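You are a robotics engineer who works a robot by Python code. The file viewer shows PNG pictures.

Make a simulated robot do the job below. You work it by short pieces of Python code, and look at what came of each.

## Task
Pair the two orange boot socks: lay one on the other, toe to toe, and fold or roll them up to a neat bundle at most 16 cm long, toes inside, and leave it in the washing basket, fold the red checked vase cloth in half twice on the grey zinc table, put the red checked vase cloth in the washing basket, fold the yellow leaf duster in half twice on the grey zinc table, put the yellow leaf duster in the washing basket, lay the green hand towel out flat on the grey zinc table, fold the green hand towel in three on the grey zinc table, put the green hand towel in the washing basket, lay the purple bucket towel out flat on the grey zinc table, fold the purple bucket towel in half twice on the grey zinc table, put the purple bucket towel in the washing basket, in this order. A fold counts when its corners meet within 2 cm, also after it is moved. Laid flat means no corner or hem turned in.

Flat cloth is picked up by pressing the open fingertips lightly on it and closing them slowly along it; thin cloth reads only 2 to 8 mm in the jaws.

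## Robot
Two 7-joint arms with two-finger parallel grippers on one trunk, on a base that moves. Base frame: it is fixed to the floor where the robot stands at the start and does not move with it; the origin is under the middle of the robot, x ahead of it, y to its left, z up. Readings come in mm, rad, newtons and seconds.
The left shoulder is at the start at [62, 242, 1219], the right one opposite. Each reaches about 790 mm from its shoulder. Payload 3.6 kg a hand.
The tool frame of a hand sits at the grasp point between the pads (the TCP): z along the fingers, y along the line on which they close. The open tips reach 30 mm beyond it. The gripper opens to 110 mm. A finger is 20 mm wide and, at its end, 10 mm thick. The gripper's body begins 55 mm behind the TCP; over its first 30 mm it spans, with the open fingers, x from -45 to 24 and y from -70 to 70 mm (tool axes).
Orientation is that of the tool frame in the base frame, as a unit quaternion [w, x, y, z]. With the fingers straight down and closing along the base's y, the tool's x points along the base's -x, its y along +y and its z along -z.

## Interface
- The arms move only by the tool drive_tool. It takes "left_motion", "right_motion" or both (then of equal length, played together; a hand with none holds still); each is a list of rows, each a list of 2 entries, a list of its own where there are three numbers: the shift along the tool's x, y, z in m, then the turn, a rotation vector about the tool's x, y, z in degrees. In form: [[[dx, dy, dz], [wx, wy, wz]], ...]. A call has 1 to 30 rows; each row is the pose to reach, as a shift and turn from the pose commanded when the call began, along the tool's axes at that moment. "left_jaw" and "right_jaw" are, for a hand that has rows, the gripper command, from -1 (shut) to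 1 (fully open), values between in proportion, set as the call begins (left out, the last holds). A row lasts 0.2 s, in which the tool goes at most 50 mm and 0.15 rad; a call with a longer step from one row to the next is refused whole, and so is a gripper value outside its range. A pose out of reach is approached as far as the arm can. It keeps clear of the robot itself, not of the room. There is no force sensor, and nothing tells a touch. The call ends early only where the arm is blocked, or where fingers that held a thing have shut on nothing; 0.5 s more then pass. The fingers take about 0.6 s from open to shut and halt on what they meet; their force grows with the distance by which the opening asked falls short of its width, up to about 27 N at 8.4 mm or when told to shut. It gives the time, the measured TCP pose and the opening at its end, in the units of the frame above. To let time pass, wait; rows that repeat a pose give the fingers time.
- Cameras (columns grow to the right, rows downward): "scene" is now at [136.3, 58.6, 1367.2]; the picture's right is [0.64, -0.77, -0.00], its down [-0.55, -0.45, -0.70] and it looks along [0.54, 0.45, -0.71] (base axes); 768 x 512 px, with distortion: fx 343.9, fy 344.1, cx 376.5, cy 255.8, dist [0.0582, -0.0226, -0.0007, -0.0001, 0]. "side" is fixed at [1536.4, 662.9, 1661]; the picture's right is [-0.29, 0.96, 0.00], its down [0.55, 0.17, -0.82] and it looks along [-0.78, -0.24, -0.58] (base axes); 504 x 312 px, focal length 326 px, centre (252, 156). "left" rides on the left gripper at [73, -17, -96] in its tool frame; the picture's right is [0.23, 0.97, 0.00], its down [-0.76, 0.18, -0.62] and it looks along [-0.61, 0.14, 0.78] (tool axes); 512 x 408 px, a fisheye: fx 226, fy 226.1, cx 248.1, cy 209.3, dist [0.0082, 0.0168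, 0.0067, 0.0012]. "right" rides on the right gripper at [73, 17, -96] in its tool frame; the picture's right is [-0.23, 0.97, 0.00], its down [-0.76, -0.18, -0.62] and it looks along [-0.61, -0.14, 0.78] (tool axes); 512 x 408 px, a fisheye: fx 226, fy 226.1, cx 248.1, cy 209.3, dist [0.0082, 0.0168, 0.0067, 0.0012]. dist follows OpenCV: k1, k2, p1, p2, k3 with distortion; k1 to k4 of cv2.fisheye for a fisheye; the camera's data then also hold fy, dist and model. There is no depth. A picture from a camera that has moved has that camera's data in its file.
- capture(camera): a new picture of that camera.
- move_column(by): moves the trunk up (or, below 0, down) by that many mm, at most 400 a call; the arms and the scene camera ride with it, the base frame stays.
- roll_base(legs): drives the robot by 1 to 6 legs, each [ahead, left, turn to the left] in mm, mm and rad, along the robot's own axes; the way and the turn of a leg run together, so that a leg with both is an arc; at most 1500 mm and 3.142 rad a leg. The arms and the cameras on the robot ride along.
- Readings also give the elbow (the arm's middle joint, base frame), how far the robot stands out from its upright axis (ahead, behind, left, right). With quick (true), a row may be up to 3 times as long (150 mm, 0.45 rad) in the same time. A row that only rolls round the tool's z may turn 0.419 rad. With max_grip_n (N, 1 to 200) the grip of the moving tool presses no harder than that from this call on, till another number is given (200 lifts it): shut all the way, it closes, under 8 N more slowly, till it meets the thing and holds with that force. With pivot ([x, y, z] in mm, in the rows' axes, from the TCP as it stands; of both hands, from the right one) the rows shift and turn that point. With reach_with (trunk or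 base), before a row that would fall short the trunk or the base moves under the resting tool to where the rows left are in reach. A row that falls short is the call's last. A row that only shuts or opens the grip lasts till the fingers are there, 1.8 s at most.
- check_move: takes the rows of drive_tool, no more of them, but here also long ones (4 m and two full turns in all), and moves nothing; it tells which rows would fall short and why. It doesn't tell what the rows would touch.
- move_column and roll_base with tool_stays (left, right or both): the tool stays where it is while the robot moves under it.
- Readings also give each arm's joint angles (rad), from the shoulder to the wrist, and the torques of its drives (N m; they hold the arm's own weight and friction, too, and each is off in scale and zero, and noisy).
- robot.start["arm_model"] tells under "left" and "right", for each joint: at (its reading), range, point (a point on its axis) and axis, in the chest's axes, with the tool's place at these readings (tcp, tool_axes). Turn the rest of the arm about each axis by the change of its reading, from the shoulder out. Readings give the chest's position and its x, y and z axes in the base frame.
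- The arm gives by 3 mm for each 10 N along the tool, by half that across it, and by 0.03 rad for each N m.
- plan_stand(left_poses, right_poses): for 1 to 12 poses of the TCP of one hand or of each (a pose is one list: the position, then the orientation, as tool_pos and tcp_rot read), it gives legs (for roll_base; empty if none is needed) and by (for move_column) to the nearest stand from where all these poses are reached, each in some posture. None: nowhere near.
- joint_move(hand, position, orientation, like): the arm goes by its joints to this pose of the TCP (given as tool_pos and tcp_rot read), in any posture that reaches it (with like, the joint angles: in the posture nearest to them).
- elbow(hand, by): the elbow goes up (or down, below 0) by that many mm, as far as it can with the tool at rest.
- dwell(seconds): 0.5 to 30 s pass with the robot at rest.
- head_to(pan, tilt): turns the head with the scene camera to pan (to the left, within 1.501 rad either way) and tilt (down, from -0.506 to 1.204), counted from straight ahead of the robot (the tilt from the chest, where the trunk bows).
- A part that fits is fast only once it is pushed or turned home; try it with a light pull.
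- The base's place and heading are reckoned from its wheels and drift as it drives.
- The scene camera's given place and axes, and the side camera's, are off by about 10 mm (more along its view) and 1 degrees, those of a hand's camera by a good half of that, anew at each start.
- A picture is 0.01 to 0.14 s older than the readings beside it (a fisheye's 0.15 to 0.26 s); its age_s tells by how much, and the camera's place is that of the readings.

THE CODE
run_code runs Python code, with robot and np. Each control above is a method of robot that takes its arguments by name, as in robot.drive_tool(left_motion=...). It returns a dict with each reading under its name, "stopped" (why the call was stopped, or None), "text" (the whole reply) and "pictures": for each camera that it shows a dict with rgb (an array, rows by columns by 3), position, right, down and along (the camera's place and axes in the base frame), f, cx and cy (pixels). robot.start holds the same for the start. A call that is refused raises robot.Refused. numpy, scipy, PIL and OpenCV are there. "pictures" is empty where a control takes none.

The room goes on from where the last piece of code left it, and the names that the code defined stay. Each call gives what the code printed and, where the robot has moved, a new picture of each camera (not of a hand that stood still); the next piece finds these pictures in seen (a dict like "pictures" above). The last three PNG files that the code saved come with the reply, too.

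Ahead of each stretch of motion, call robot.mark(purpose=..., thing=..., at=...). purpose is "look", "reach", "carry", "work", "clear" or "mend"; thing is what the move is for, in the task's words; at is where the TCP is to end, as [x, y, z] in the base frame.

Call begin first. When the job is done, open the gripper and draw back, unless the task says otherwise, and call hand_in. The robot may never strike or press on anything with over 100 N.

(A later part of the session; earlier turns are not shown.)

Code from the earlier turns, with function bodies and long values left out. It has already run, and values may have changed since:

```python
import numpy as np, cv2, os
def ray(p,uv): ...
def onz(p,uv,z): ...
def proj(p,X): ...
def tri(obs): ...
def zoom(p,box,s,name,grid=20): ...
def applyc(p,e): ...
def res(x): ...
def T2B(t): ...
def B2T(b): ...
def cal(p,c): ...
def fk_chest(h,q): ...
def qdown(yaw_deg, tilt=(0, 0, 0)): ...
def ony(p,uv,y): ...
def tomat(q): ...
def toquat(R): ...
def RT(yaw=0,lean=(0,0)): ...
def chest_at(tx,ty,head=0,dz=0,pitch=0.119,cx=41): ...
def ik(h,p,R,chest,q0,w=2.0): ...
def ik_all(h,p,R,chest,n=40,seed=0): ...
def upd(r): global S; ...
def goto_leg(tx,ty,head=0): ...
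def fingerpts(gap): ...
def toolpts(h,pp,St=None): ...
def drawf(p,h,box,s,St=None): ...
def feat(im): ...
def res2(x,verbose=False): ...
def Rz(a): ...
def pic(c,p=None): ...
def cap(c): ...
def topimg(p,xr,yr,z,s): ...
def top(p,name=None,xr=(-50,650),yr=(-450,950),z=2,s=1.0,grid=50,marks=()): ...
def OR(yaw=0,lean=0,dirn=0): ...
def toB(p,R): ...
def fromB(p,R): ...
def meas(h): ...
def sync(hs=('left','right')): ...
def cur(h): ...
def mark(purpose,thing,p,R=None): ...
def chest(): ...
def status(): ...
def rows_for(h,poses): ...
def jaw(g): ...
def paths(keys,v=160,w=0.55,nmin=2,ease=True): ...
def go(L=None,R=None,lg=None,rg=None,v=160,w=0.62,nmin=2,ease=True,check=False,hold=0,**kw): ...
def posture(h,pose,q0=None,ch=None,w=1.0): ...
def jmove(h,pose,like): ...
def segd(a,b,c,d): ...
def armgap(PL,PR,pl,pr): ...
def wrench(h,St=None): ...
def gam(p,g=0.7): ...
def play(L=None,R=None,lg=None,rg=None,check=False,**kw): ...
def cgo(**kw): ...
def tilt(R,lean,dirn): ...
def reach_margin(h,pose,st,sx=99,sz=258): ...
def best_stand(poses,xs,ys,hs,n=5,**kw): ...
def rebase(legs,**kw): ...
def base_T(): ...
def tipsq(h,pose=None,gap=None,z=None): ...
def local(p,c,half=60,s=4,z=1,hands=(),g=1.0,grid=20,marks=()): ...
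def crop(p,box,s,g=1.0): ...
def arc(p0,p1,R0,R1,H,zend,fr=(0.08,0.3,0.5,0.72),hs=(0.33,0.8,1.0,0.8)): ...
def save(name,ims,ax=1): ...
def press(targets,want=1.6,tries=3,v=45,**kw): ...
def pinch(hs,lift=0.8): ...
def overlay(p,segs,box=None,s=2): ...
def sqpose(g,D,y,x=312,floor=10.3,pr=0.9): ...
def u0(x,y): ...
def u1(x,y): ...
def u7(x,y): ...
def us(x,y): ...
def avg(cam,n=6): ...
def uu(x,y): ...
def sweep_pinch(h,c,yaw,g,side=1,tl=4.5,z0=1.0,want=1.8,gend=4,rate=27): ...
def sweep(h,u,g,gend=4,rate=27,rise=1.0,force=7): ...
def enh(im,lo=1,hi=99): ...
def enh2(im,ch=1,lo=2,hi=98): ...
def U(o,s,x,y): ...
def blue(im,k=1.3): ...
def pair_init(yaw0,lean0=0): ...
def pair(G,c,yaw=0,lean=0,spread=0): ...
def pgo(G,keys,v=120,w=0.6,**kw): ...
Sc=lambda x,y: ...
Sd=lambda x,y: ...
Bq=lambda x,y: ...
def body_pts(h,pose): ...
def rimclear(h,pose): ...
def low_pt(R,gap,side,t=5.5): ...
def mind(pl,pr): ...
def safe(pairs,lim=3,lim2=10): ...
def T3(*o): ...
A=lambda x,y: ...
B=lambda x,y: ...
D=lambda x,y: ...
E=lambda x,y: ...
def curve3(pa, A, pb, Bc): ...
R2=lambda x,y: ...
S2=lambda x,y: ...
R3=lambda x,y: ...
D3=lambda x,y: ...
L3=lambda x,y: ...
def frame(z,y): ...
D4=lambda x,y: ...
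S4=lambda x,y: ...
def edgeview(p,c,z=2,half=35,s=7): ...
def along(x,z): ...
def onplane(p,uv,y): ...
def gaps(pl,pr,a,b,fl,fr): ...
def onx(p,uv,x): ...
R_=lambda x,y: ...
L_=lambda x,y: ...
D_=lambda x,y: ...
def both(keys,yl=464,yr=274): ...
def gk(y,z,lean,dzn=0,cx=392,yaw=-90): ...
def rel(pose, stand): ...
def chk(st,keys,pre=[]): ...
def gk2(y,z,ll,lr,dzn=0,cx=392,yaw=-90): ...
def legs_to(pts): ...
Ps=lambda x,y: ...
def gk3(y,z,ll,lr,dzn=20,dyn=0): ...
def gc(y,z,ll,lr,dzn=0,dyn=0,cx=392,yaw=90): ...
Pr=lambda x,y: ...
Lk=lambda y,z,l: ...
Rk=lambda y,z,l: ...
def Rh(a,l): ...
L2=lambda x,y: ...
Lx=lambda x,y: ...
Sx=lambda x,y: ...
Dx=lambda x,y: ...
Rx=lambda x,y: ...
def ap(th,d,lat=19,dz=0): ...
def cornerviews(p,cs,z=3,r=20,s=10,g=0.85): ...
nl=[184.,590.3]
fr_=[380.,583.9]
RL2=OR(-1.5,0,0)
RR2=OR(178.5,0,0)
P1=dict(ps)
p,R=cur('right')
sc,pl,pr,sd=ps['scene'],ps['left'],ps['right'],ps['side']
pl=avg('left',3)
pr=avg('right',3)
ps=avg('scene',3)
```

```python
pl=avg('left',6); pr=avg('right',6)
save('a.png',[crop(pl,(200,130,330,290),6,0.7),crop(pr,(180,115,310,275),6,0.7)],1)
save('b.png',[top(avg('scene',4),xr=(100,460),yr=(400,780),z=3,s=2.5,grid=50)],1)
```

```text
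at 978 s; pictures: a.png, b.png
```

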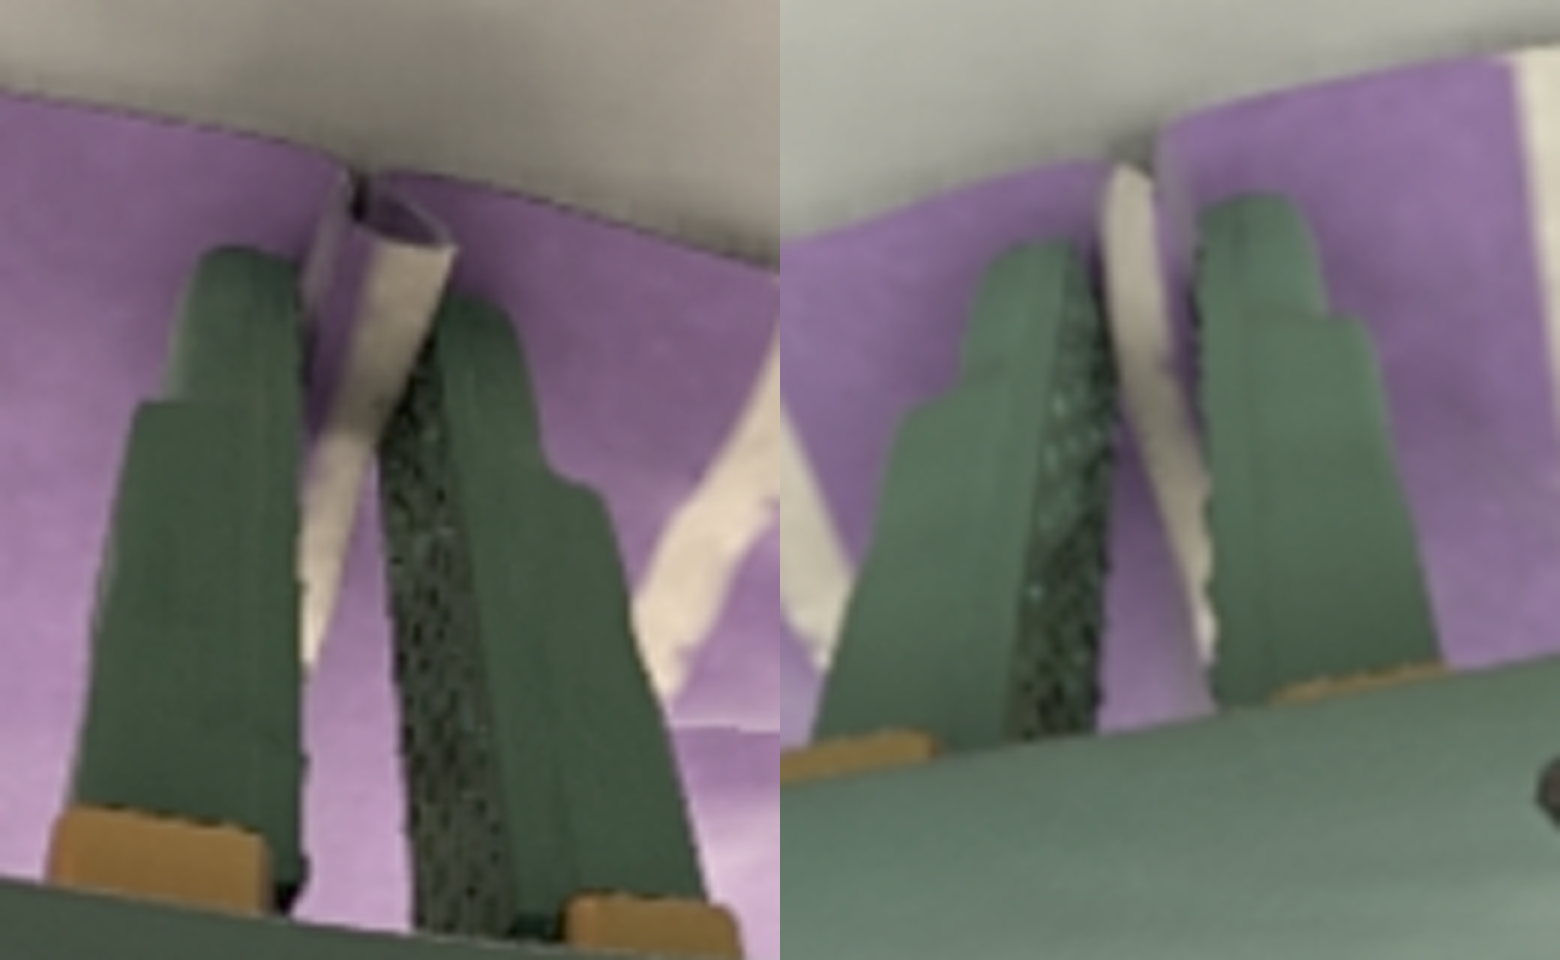

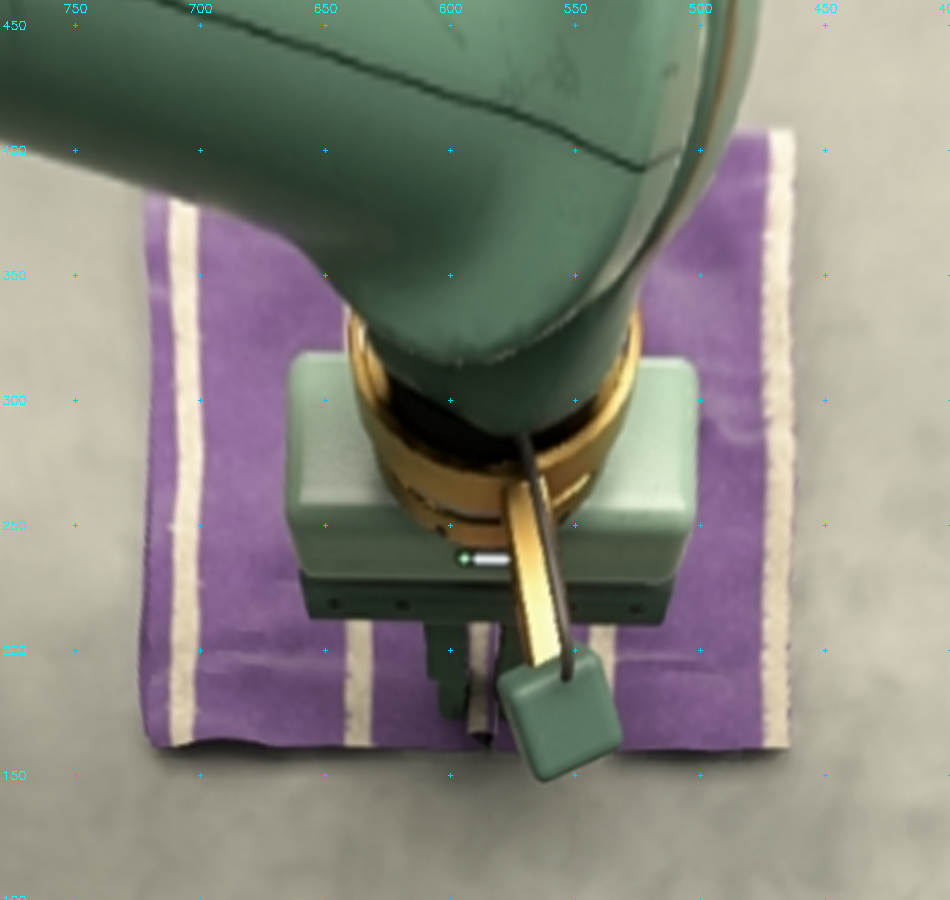

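```python
mark('mend','purple bucket towel',cur('left')[0],cur('left')[1])
play(L=[cur('left')]*2,R=[cur('right')]*2,lg=34,rg=34)
status()
pl=avg('left',4); pr=avg('right',4)
save('a.png',[crop(pl,(190,130,340,290),5,0.7),crop(pr,(170,115,320,275),5,0.7)],1)
save('b.png',[top(avg('scene',4),xr=(100,460),yr=(400,780),z=3,s=2.5,grid=50)],1)
```

```text
left tip [183.3 590.2   3.9] err [-0.7 -0.1  1.9] rot [-0.1  0.1  0.4] gap 33.5 q [ 1.88  0.19 -1.78  1.84  2.1  -1.62  2.1 ] tau [11.5  0.6  4.   0.4  0.2  0.2  0.1] el [172. 873. 283.]
right tip [380.1 584.7   4.2] err [0.1 0.3 1.5] rot [-0.  -0.  -0.3] gap 34.3 q [ 1.67  0.   -1.46  0.88  2.04 -1.93 -1.63] tau [16.5 -1.   5.3  0.4 -0.2  0.  -0. ] el [170. 385. 226.]
at 983 s; pictures: scene, right, left, side, a.png, b.png
```

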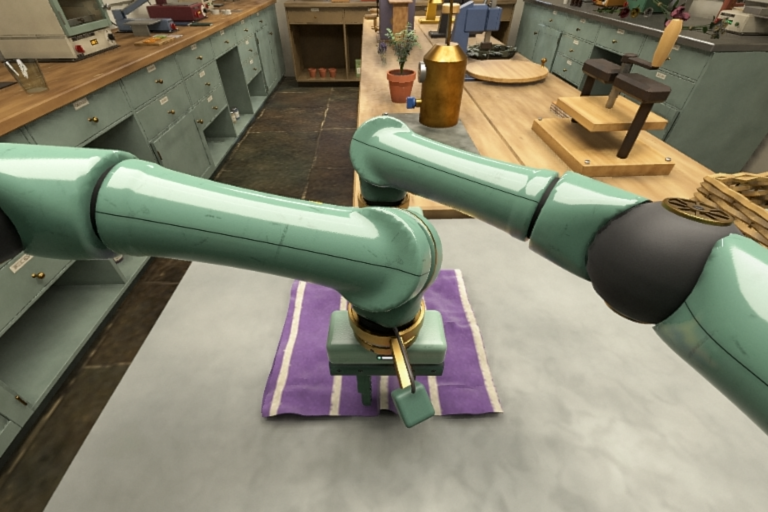

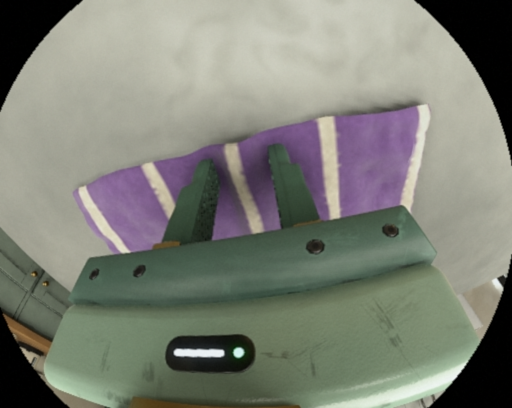

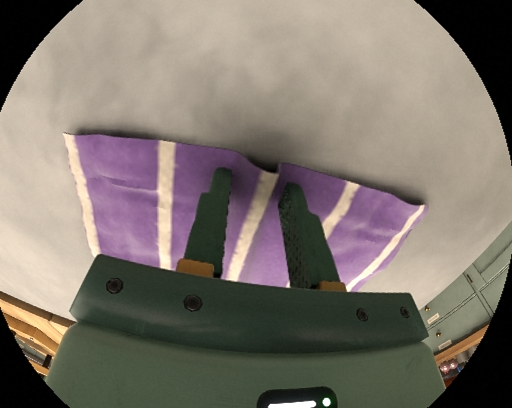

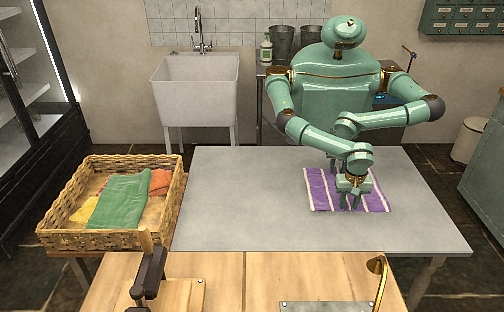

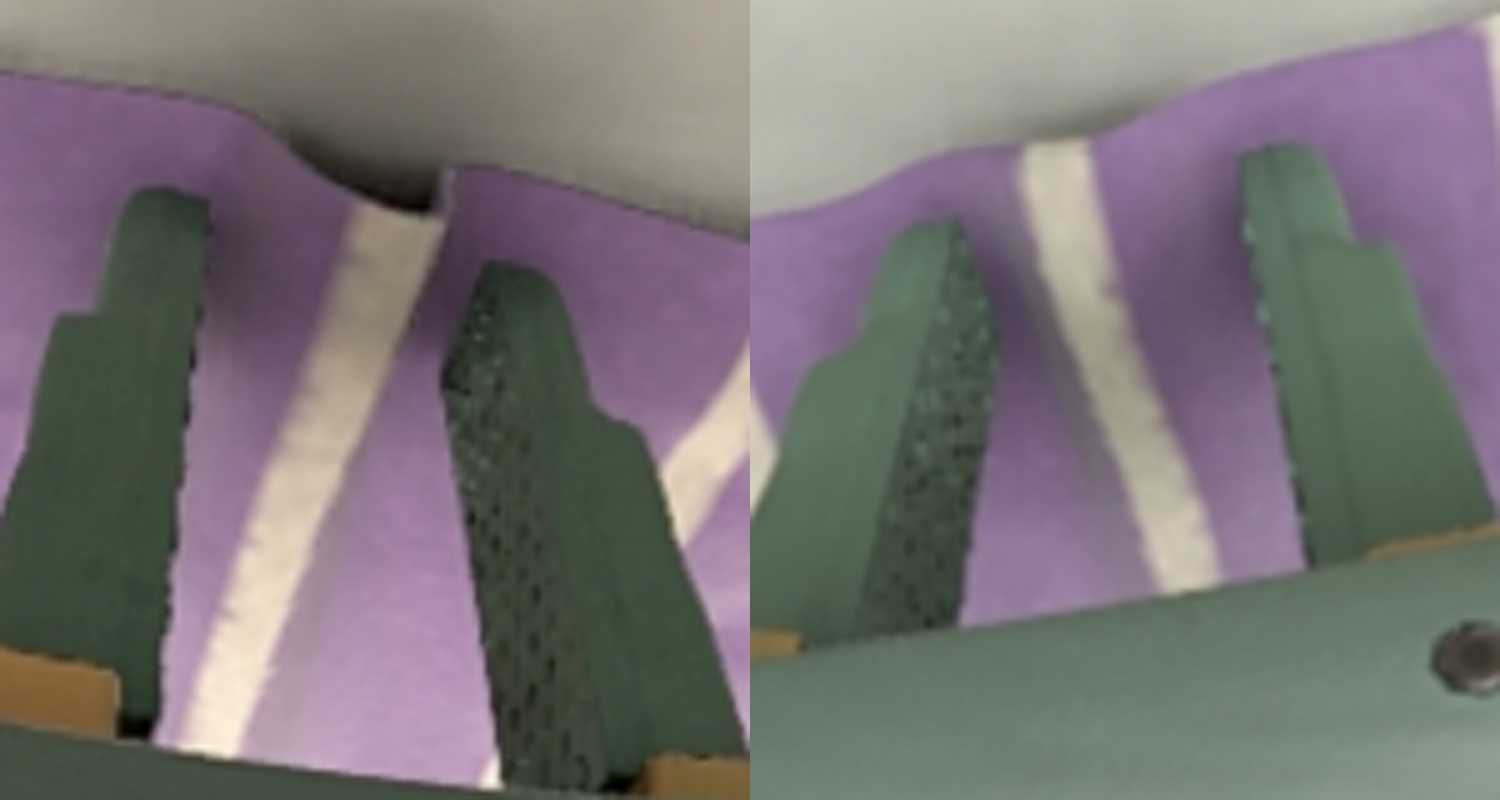

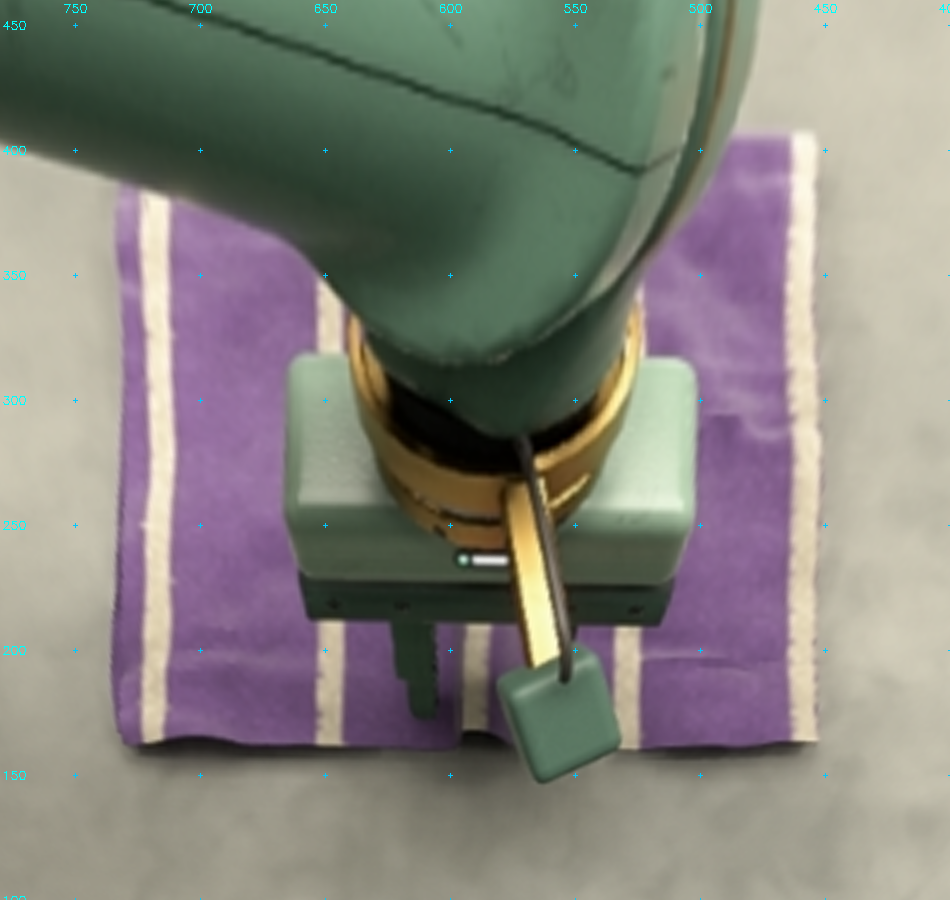

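```python
mark('reach','purple bucket towel',cur('left')[0],cur('left')[1])
pinch(['left','right'],lift=0.8)
status()
pl=avg('left',4); pr=avg('right',4)
save('a.png',[crop(pl,(190,130,340,290),5,0.7),crop(pr,(170,115,320,275),5,0.7)],1)
save('b.png',[top(avg('scene',4),xr=(100,460),yr=(400,780),z=3,s=2.5,grid=50)],1)
```

```text
gaps {'left': 13.0, 'right': 11.4} {'left': 11.4, 'right': 3.9}
left tip [183.7 590.7   4. ] err [-0.3  0.4  1.2] rot [0.  0.1 0.1] gap 11.4 q [ 1.88  0.2  -1.78  1.84  2.1  -1.62  2.1 ] tau [11.8  0.5  4.1  1.3  0.4  0.2  0. ] el [172. 874. 284.]
right tip [379.3 584.4   4.6] err [-0.7 -0.   1.1] rot [-0.  -0.1 -0.2] gap 3.9 q [ 1.67  0.01 -1.46  0.89  2.04 -1.93 -1.62] tau [17.   0.   5.4  0.3 -0.6  0.2  0. ] el [170. 384. 226.]
at 986 s; pictures: scene, right, left, side, a.png, b.png
```

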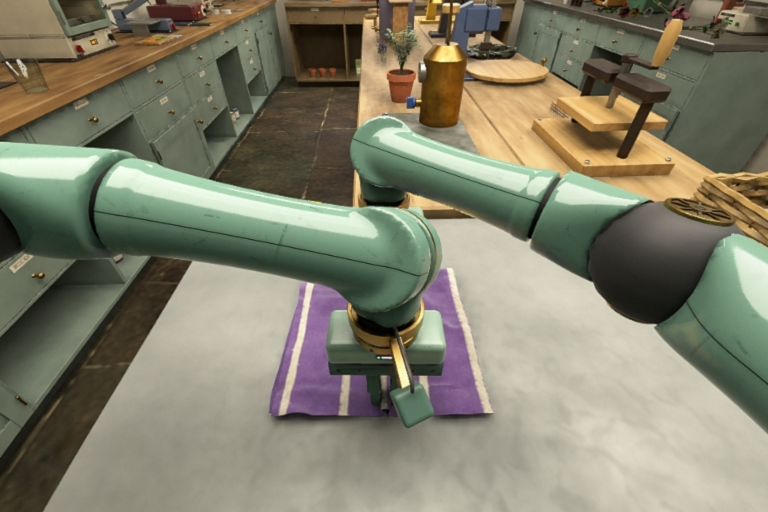

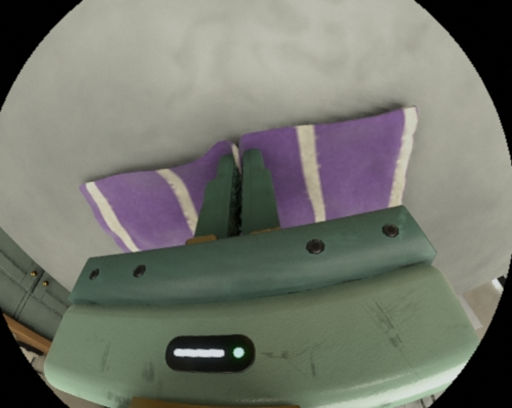

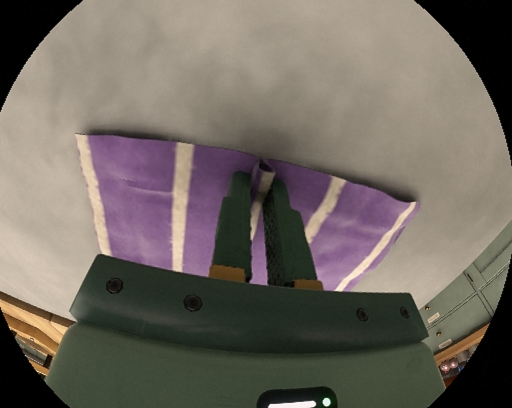

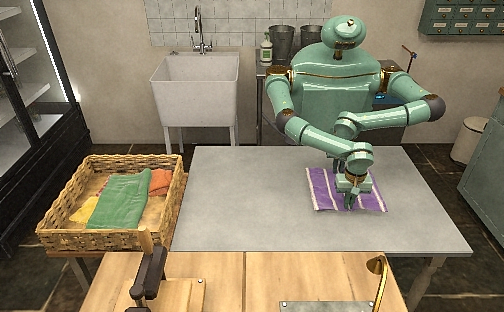

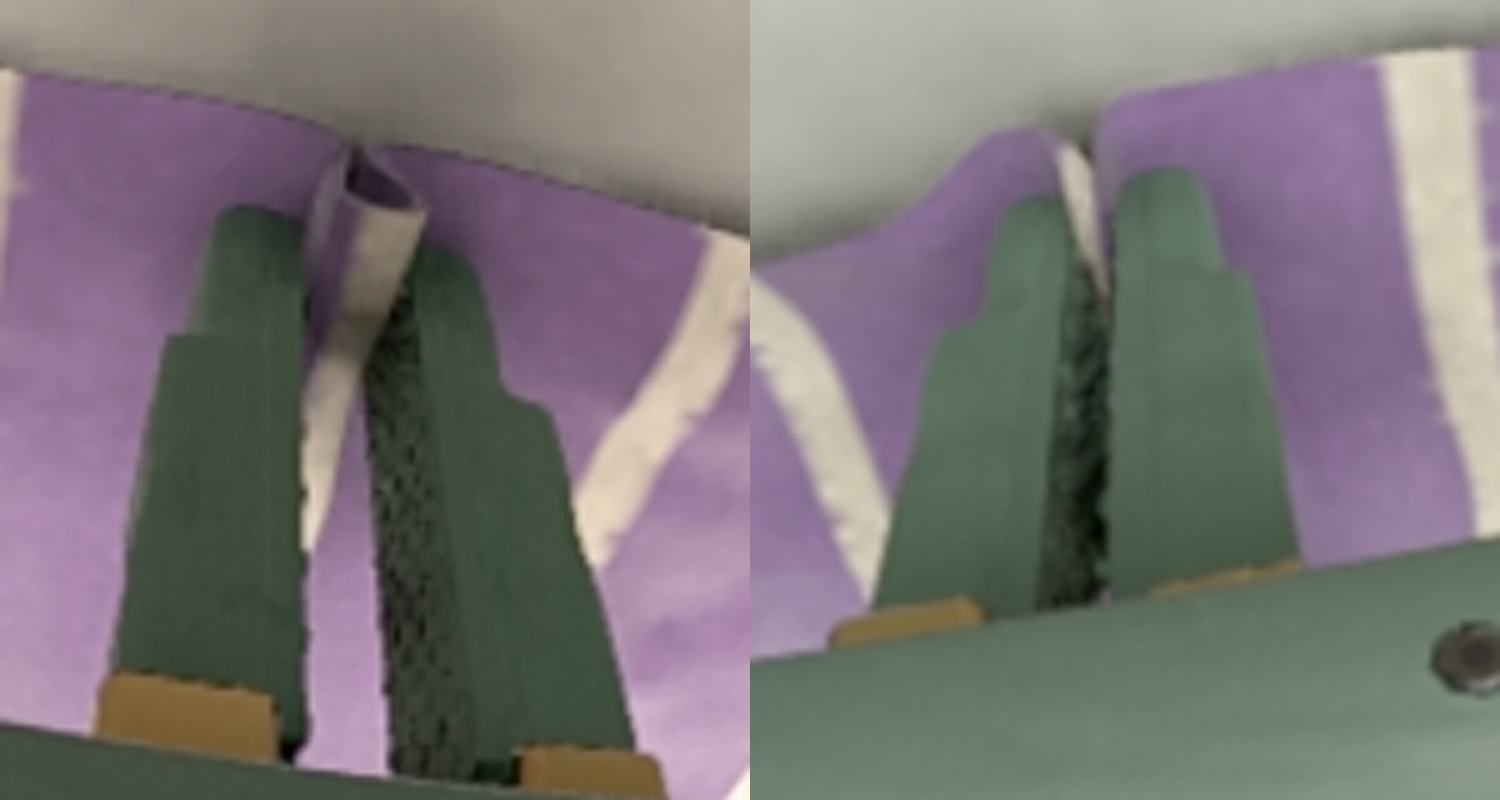

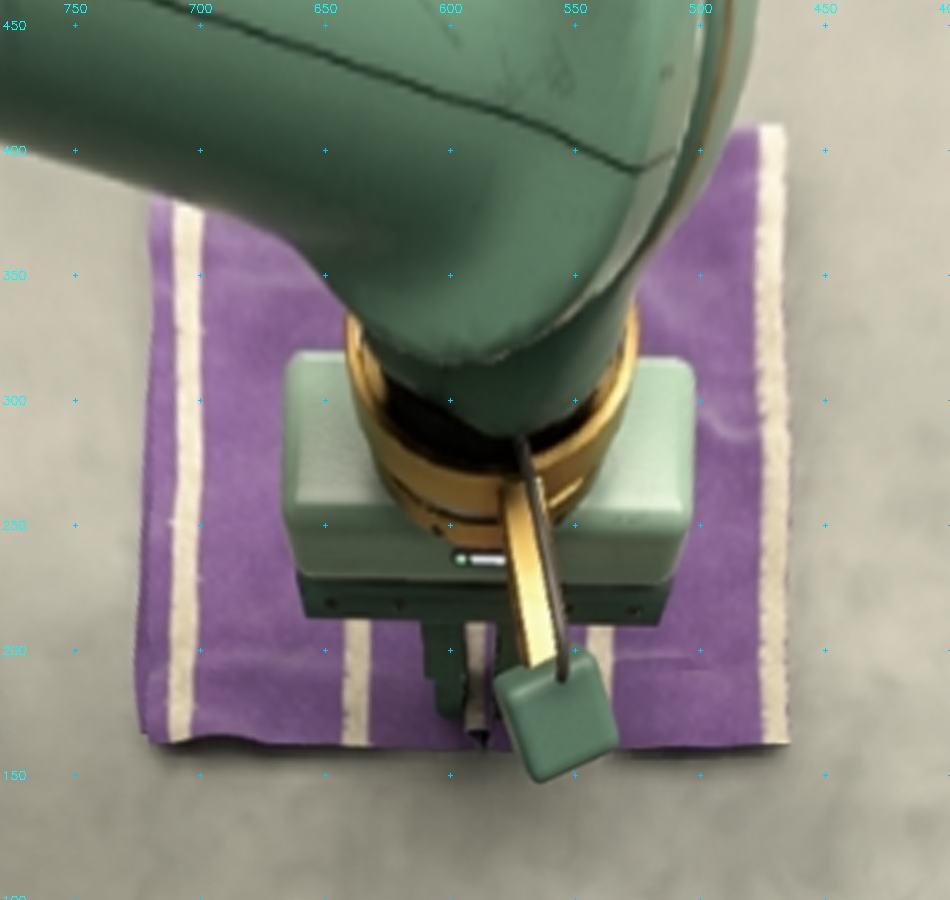

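```python
G,c0=pair_init(88.5); print(G['d'],c0)
keys=[((c0[0]-3,c0[1],70),88.5,0,2),((268,c0[1],130),80,0,3),((250,c0[1],160),55,0,4),((235,c0[1],168),25,0,4),((228,c0[1],168),0,0,4)]
P=[pair(G,*k) for k in keys]
print(go(L=[p[0] for p in P],R=[p[1] for p in P],v=120,w=0.55,check=True))
```

```text
[ 0.38364817 98.04363985 -0.35      ] [282.   587.35   3.15]
every row is in reach
at 986 s; pictures: scene, side
```

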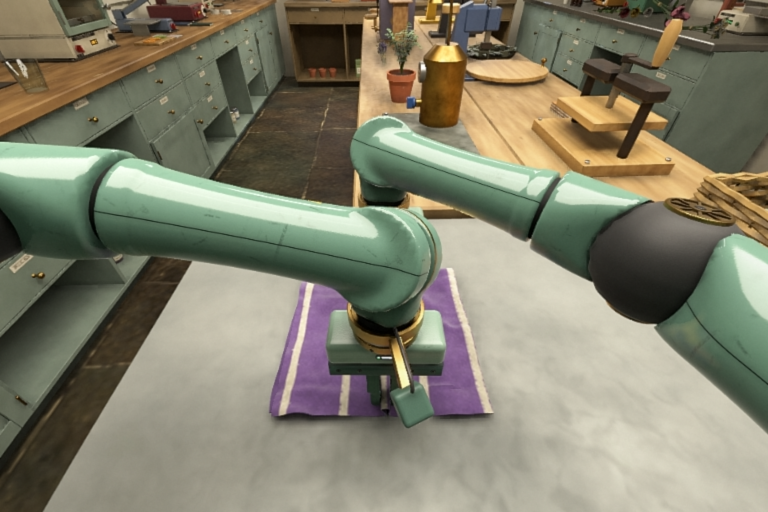

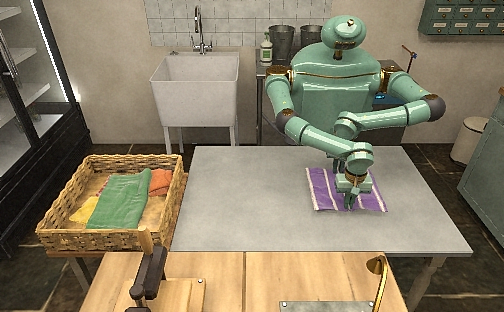

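```python
keys=[((c0[0]-3,c0[1],70),88.5,0,1),((268,c0[1],130),80,0,2),((250,c0[1],160),55,0,2),((235,c0[1],168),25,0,2),((228,c0[1],168),0,0,2)]
mark('work','purple bucket towel',pair(G,*keys[-1])[0][0])
pgo(G,keys,v=120,w=0.55)
status()
pl=avg('left',3); pr=avg('right',3)
save('a.png',[crop(pl,(100,20,420,300),2.5,0.7),crop(pr,(100,20,420,300),2.5,0.7)],1)
```

```text
left tip [228.1 686.4 168.1] err [-0.3 -0.   0.5] rot [-0.1  0.1  0.2] gap 3.1 q [ 1.91  0.45 -1.29  1.8   2.65 -2.37  0.72] tau [13.1  0.4  4.7 -0.5 -0.1 -0.   0.1] el [152. 951. 300.]
right tip [226.6 488.6 169.1] err [-1.   0.3  0.8] rot [ 0.1 -0.1 -0.3] gap 3.4 q [ 2.35  0.52 -1.84  1.84  2.6  -1.78  0.22] tau [12.5 -0.   6.9 -3.5 -0.1 -0.2  0. ] el [103. 226. 402.]
at 991 s; pictures: scene, right, left, side, a.png
```

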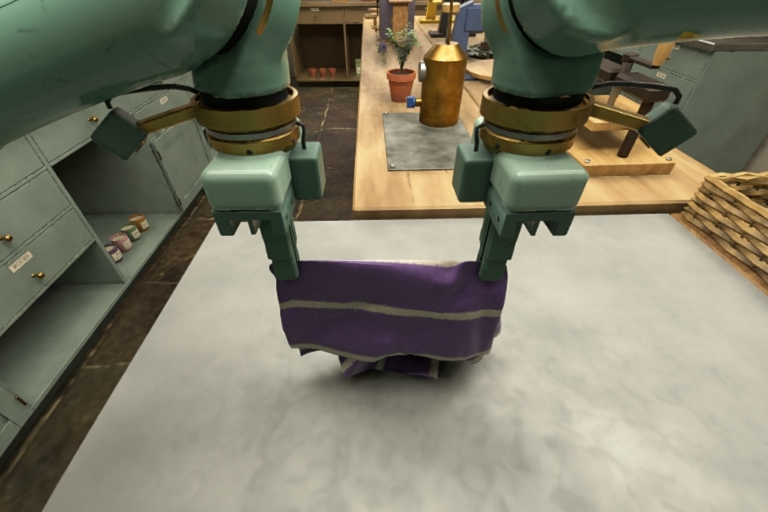

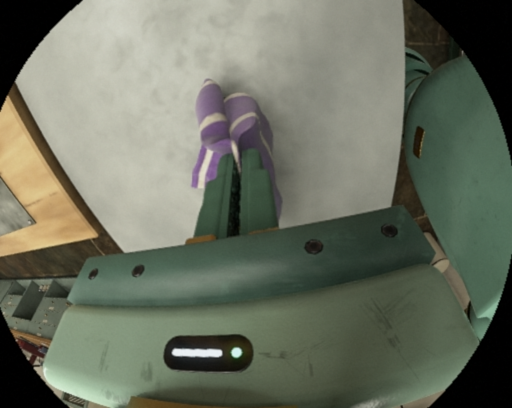

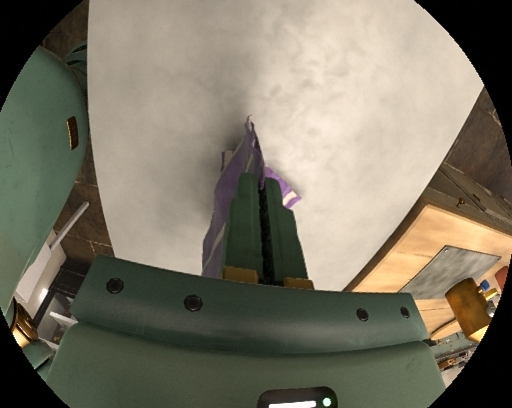

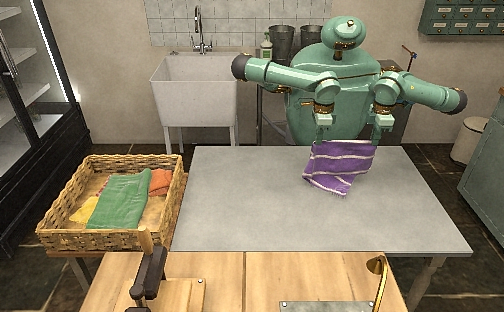

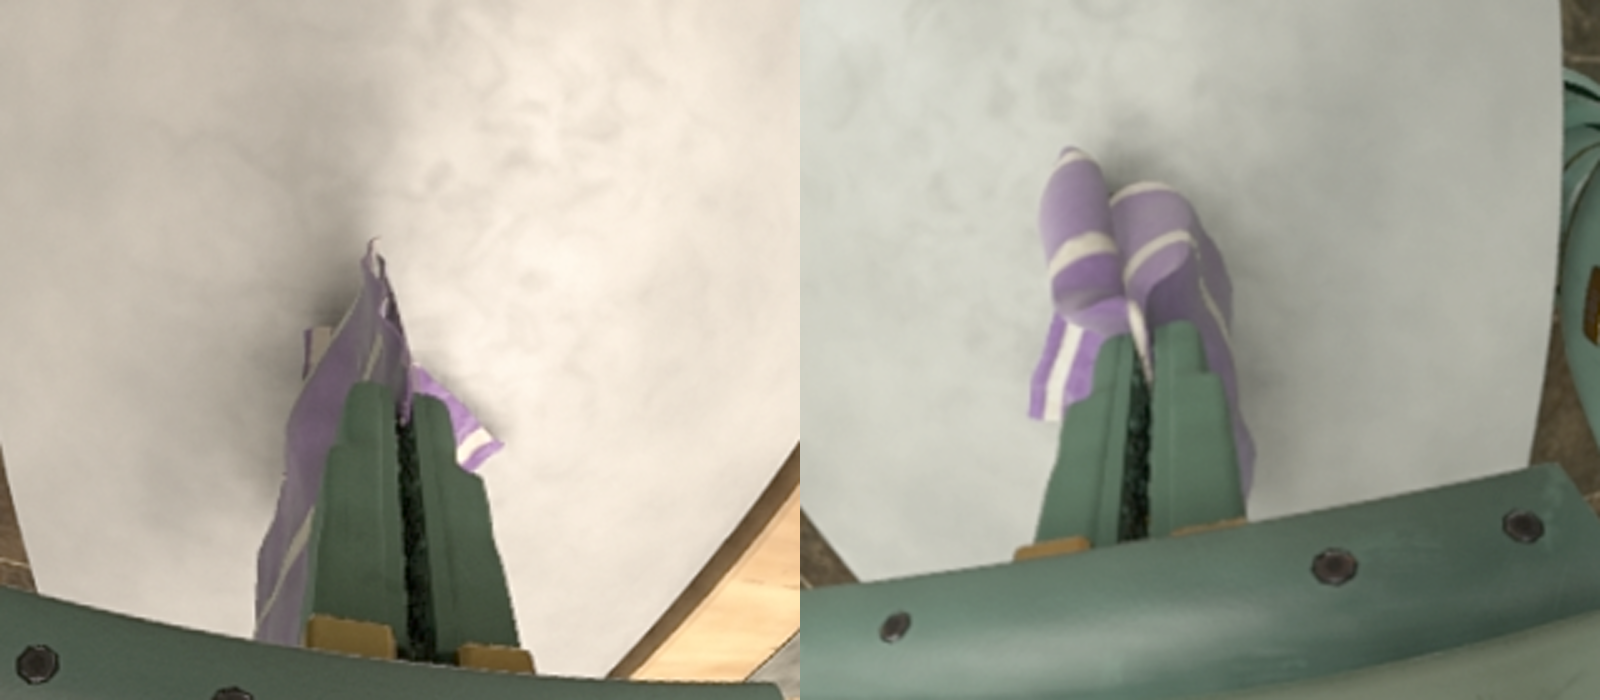

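```python
ps=avg('scene',6); pd=avg('side',8); pl=avg('left',4); pr=avg('right',4)
save('a.png',[crop(ps,(255,240,525,400),6,0.55)],1)
save('b.png',[crop(pd,(290,125,390,210),12,0.8)],1)
save('c.png',[crop(pl,(190,100,320,240),6,0.7),crop(pr,(170,65,300,205),6,0.7)],1)
```

```text
at 991 s; pictures: a.png, b.png, c.png
```

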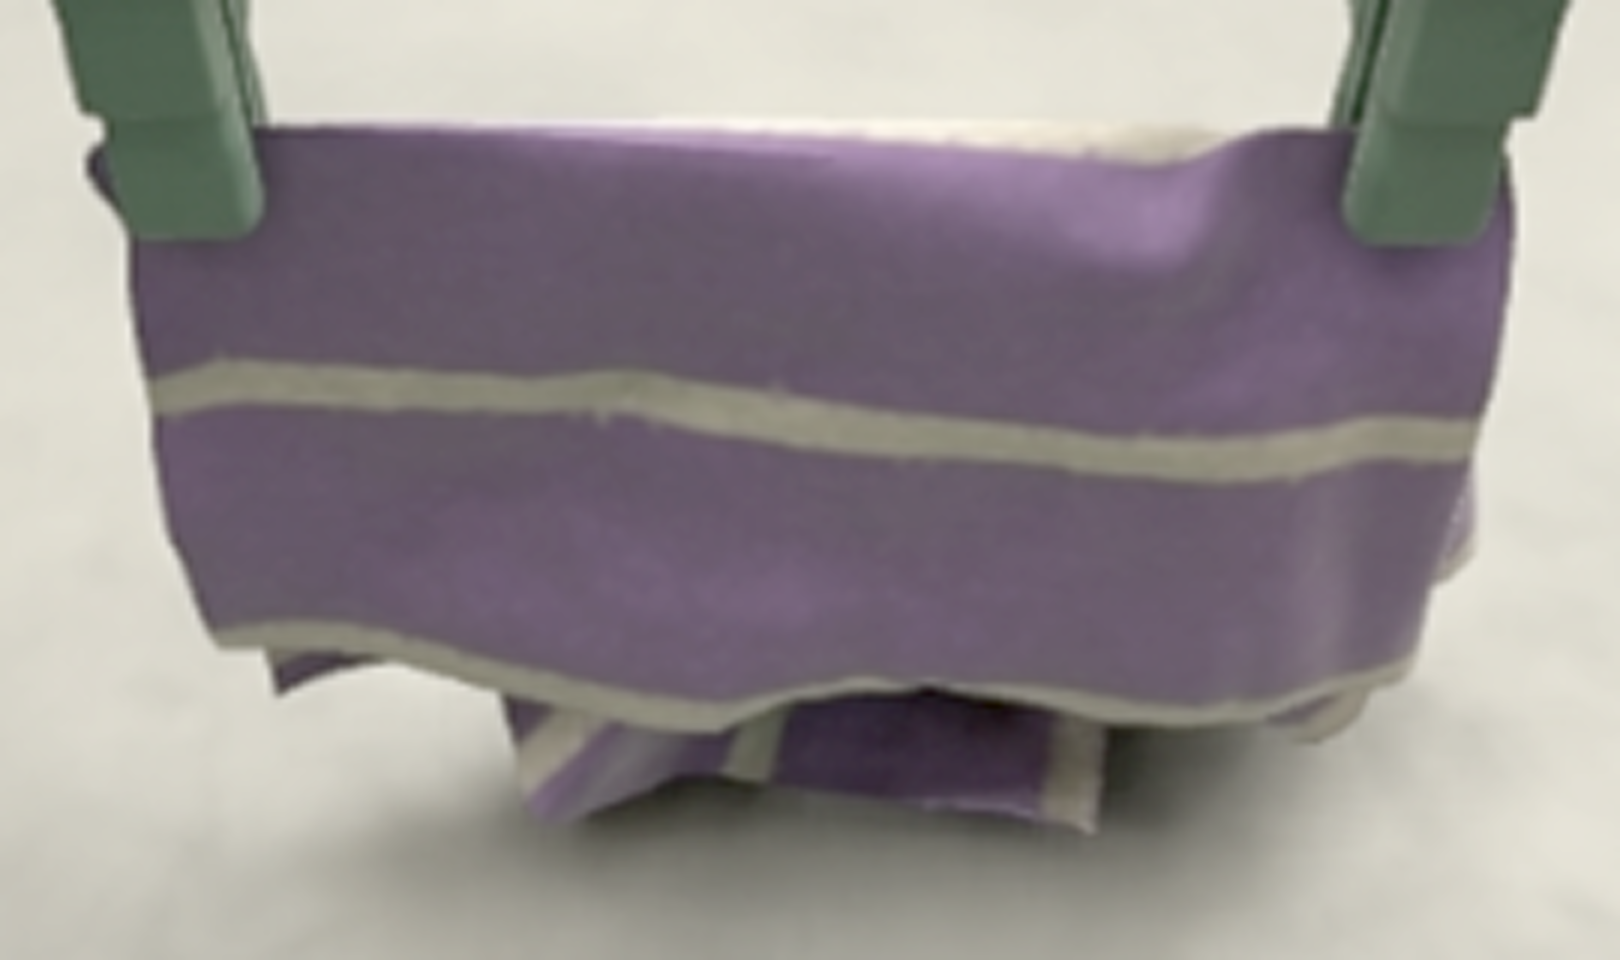

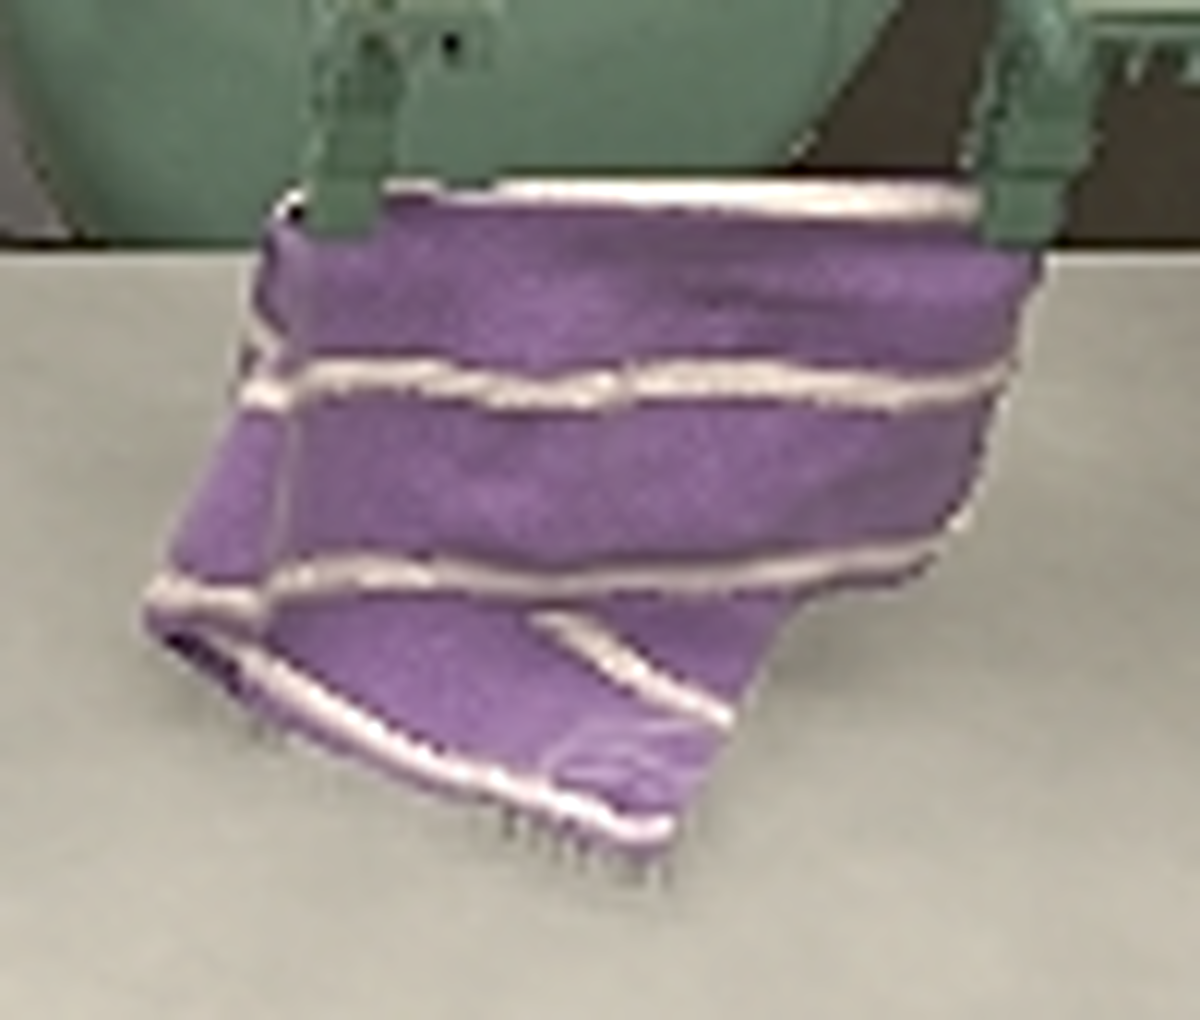

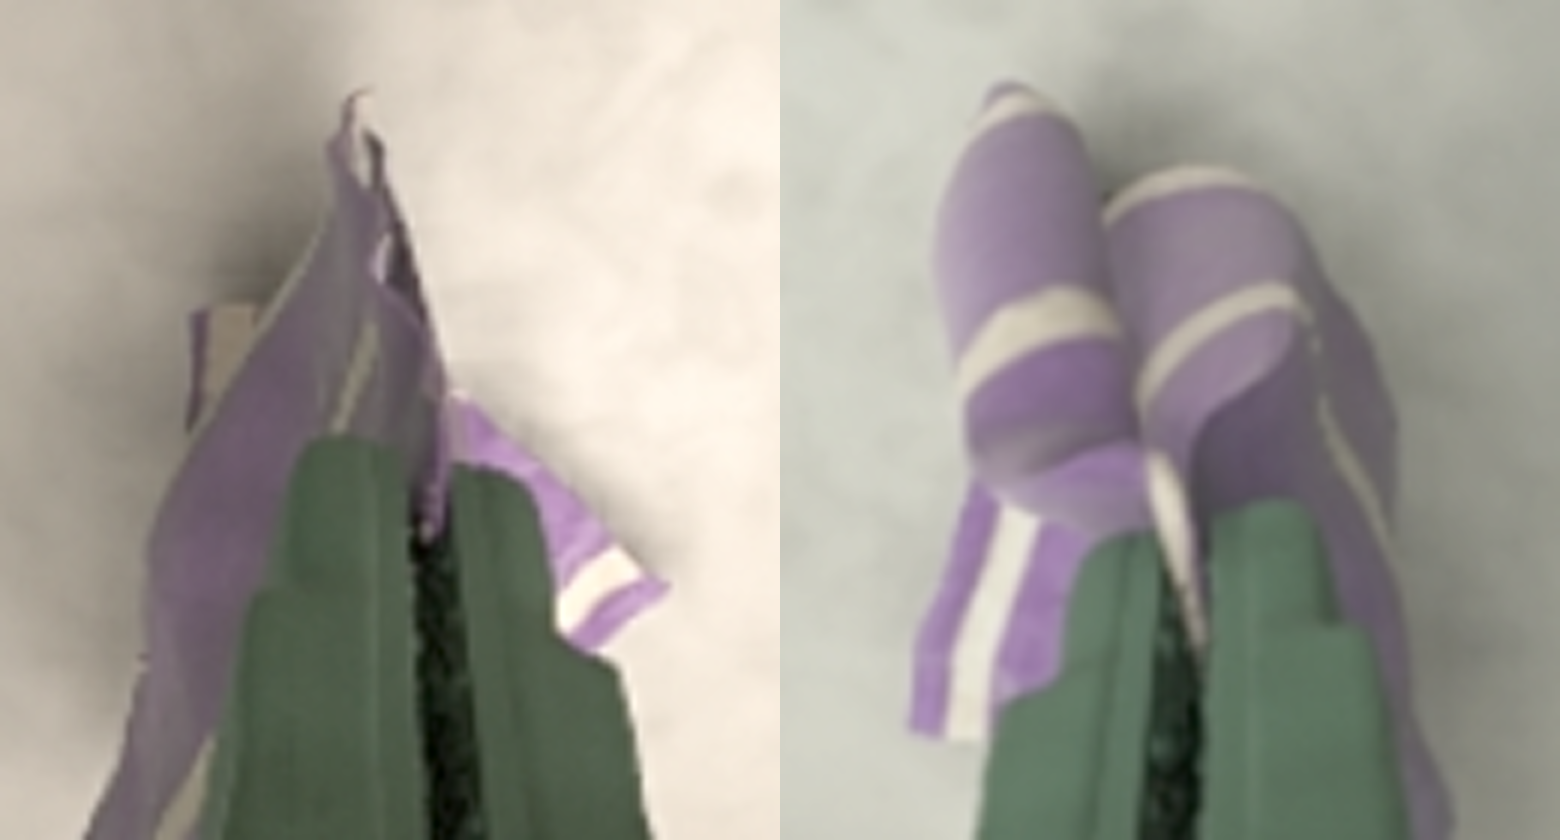

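```python
print('B+',T3((pl,(301.3,197.5)),(pr,(191.7,187.5))),T3((pl,(301.3,197.5)),(pd,(346.7,194.2))),T3((pl,(301.3,197.5)),(ps,(346.7,376.7))))
print('B-',T3((pl,(221.7,152)),(ps,(437.5,378.7))))
print('T- corner',T3((pl,(250,115.5)),(ps,(291.5,347))),T3((pl,(250,115.5)),(ps,(301,355.5))))
print('crease + end',T3((pr,(208,79)),(pd,(302.3,175.8))))
print(base_T())
```

```text
B+ (array([332.9, 587. ,   9.1]), array([1.2, 1.2])) (array([332.5, 590. ,   9.6]), array([2.5, 2.5])) (array([260.6, 626.4,  28.5]), array([58., 58.]))
B- (array([215.9, 550.8, -63.8]), array([45.5, 45.5]))
T- corner (array([222.4, 699.2,  49.5]), array([0.4, 0.4])) (array([224.6, 692.5,  26.9]), array([0.8, 0.8]))
crease + end (array([256.3, 439.9,  31. ]), array([0.5, 0.5]))
[-239.2  600.4   -0.3]
at 991 s; pictures: none, as the robot has not moved
```

```python
print('a',T3((pl,(221.7,152)),(ps,(346.7,376.7))),T3((pl,(221.7,171)),(ps,(346.7,376.7))),T3((pl,(221.7,152)),(ps,(339,358))))
for nm,uv in (('s1',(346.7,376.7)),('s2',(437.5,378.7))):
    for z in (0,20,40):
        X=onz(ps,[uv],z)[0]; print(nm,z,X.round(),'L',proj(pl,X).round(),'R',proj(pr,X).round(),'side',proj(pd,X).round())
print('B+ in scene',proj(ps,[332.9,587,9.1]))
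for z in (0,20,40,60,80): print(z,onz(pl,[(221.7,152),(221.7,171),(266.5,166)],z).round())
```

```text
a (array([201. , 634.4,  16.9]), array([0.2, 0.2])) (array([199. , 626.4,  36.6]), array([10.4, 10.4])) (array([204.2, 644.8,  46.7]), array([4.2, 4.2]))
s1 0 [211. 636.   0.] L [[230. 148.]] R [[275. 194.]] side [[350. 175.]]
s1 20 [199. 634.  20.] L [[220. 153.]] R [[284. 199.]] side [[350. 169.]]
s1 40 [188. 632.  40.] L [[209. 159.]] R [[293. 205.]] side [[350. 163.]]
s2 0 [207. 521.   0.] L [[214. 211.]] R [[264. 126.]] side [[321. 174.]]
s2 20 [195. 525.  20.] L [[206. 215.]] R [[275. 132.]] side [[322. 168.]]
s2 40 [184. 529.  40.] L [[197. 221.]] R [[286. 139.]] side [[323. 162.]]
B+ in scene [[382.70054746 299.30798329]]
0 [[201. 627.   0.]
 [206. 597.   0.]
 [266. 621.   0.]]
20 [[201. 636.  20.]
 [206. 608.  20.]
 [262. 630.  20.]]
40 [[201. 645.  40.]
 [206. 620.  40.]
 [258. 640.  40.]]
60 [[202. 655.  60.]
 [206. 631.  60.]
 [254. 650.  60.]]
80 [[202. 664.  80.]
 [206. 643.  80.]
 [250. 659.  80.]]
at 991 s; pictures: none, as the robot has not moved
```

```python
RL=cur('left')[1]; RR=cur('right')[1]
Rk=[(np.array(p,float),RR) for p in [(240,425,112),(250,362,50),(254,335,20)]]
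Lk=[(np.array(p,float),RL) for p in [(230,605,176),(230,503,180),(228,463,166)]]
for a,b in zip(Lk,Rk): print(np.linalg.norm(a[0]-b[0]).round())
print(go(L=Lk,R=Rk,v=100,check=True))
```

```text
191.0
193.0
196.0
every row is in reach
at 991 s; pictures: scene, side
```

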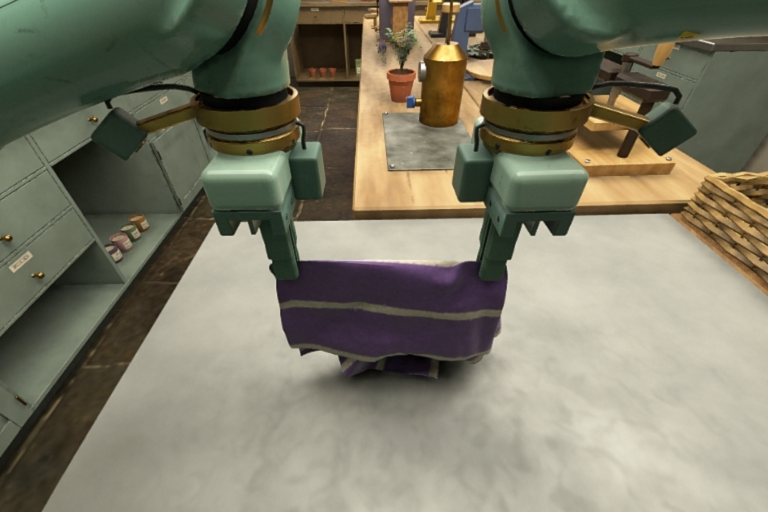

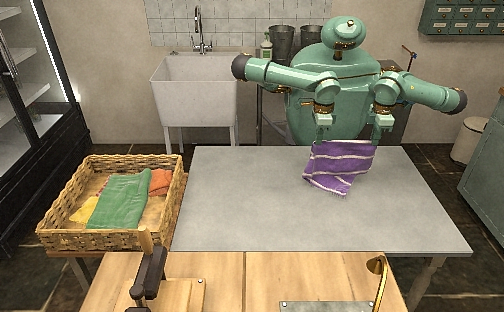

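```python
print([round(mind(a,b)) for a,b in zip(Lk,Rk)])
if min(mind(a,b) for a,b in zip(Lk,Rk))>12:
    mark('mend','purple bucket towel',Rk[-1][0])
    go(L=Lk,R=Rk,v=100)
    status()
    ps=avg('scene',4); pd=avg('side',6)
    save('a.png',[crop(ps,(300,200,620,440),5,0.6)],1)
    save('b.png',[crop(pd,(250,115,390,215),9,0.8)],1)
```

```text
[92, 99, 108]
left tip [227.3 462.5 165.2] err [-0.7 -0.5 -0.8] rot [0.1 0.1 0.3] gap 2.9 q [ 1.94 -0.27 -1.31  1.09  2.46 -2.32  0.68] tau [14.   2.3  4.9  0.9 -0.  -0.2  0. ] el [149. 731. 310.]
right tip [252.5 335.2  22.4] err [-1.5  0.2  2.4] rot [ 0.1 -0.1 -0.1] gap 3.4 q [ 2.    0.94 -1.9   1.92  2.14 -1.66 -0.13] tau [11.4 -0.6  5.5 -1.3 -0.7 -0.5  0.1] el [ 61. 122. 294.]
at 994 s; pictures: scene, right, left, side, a.png, b.png
```

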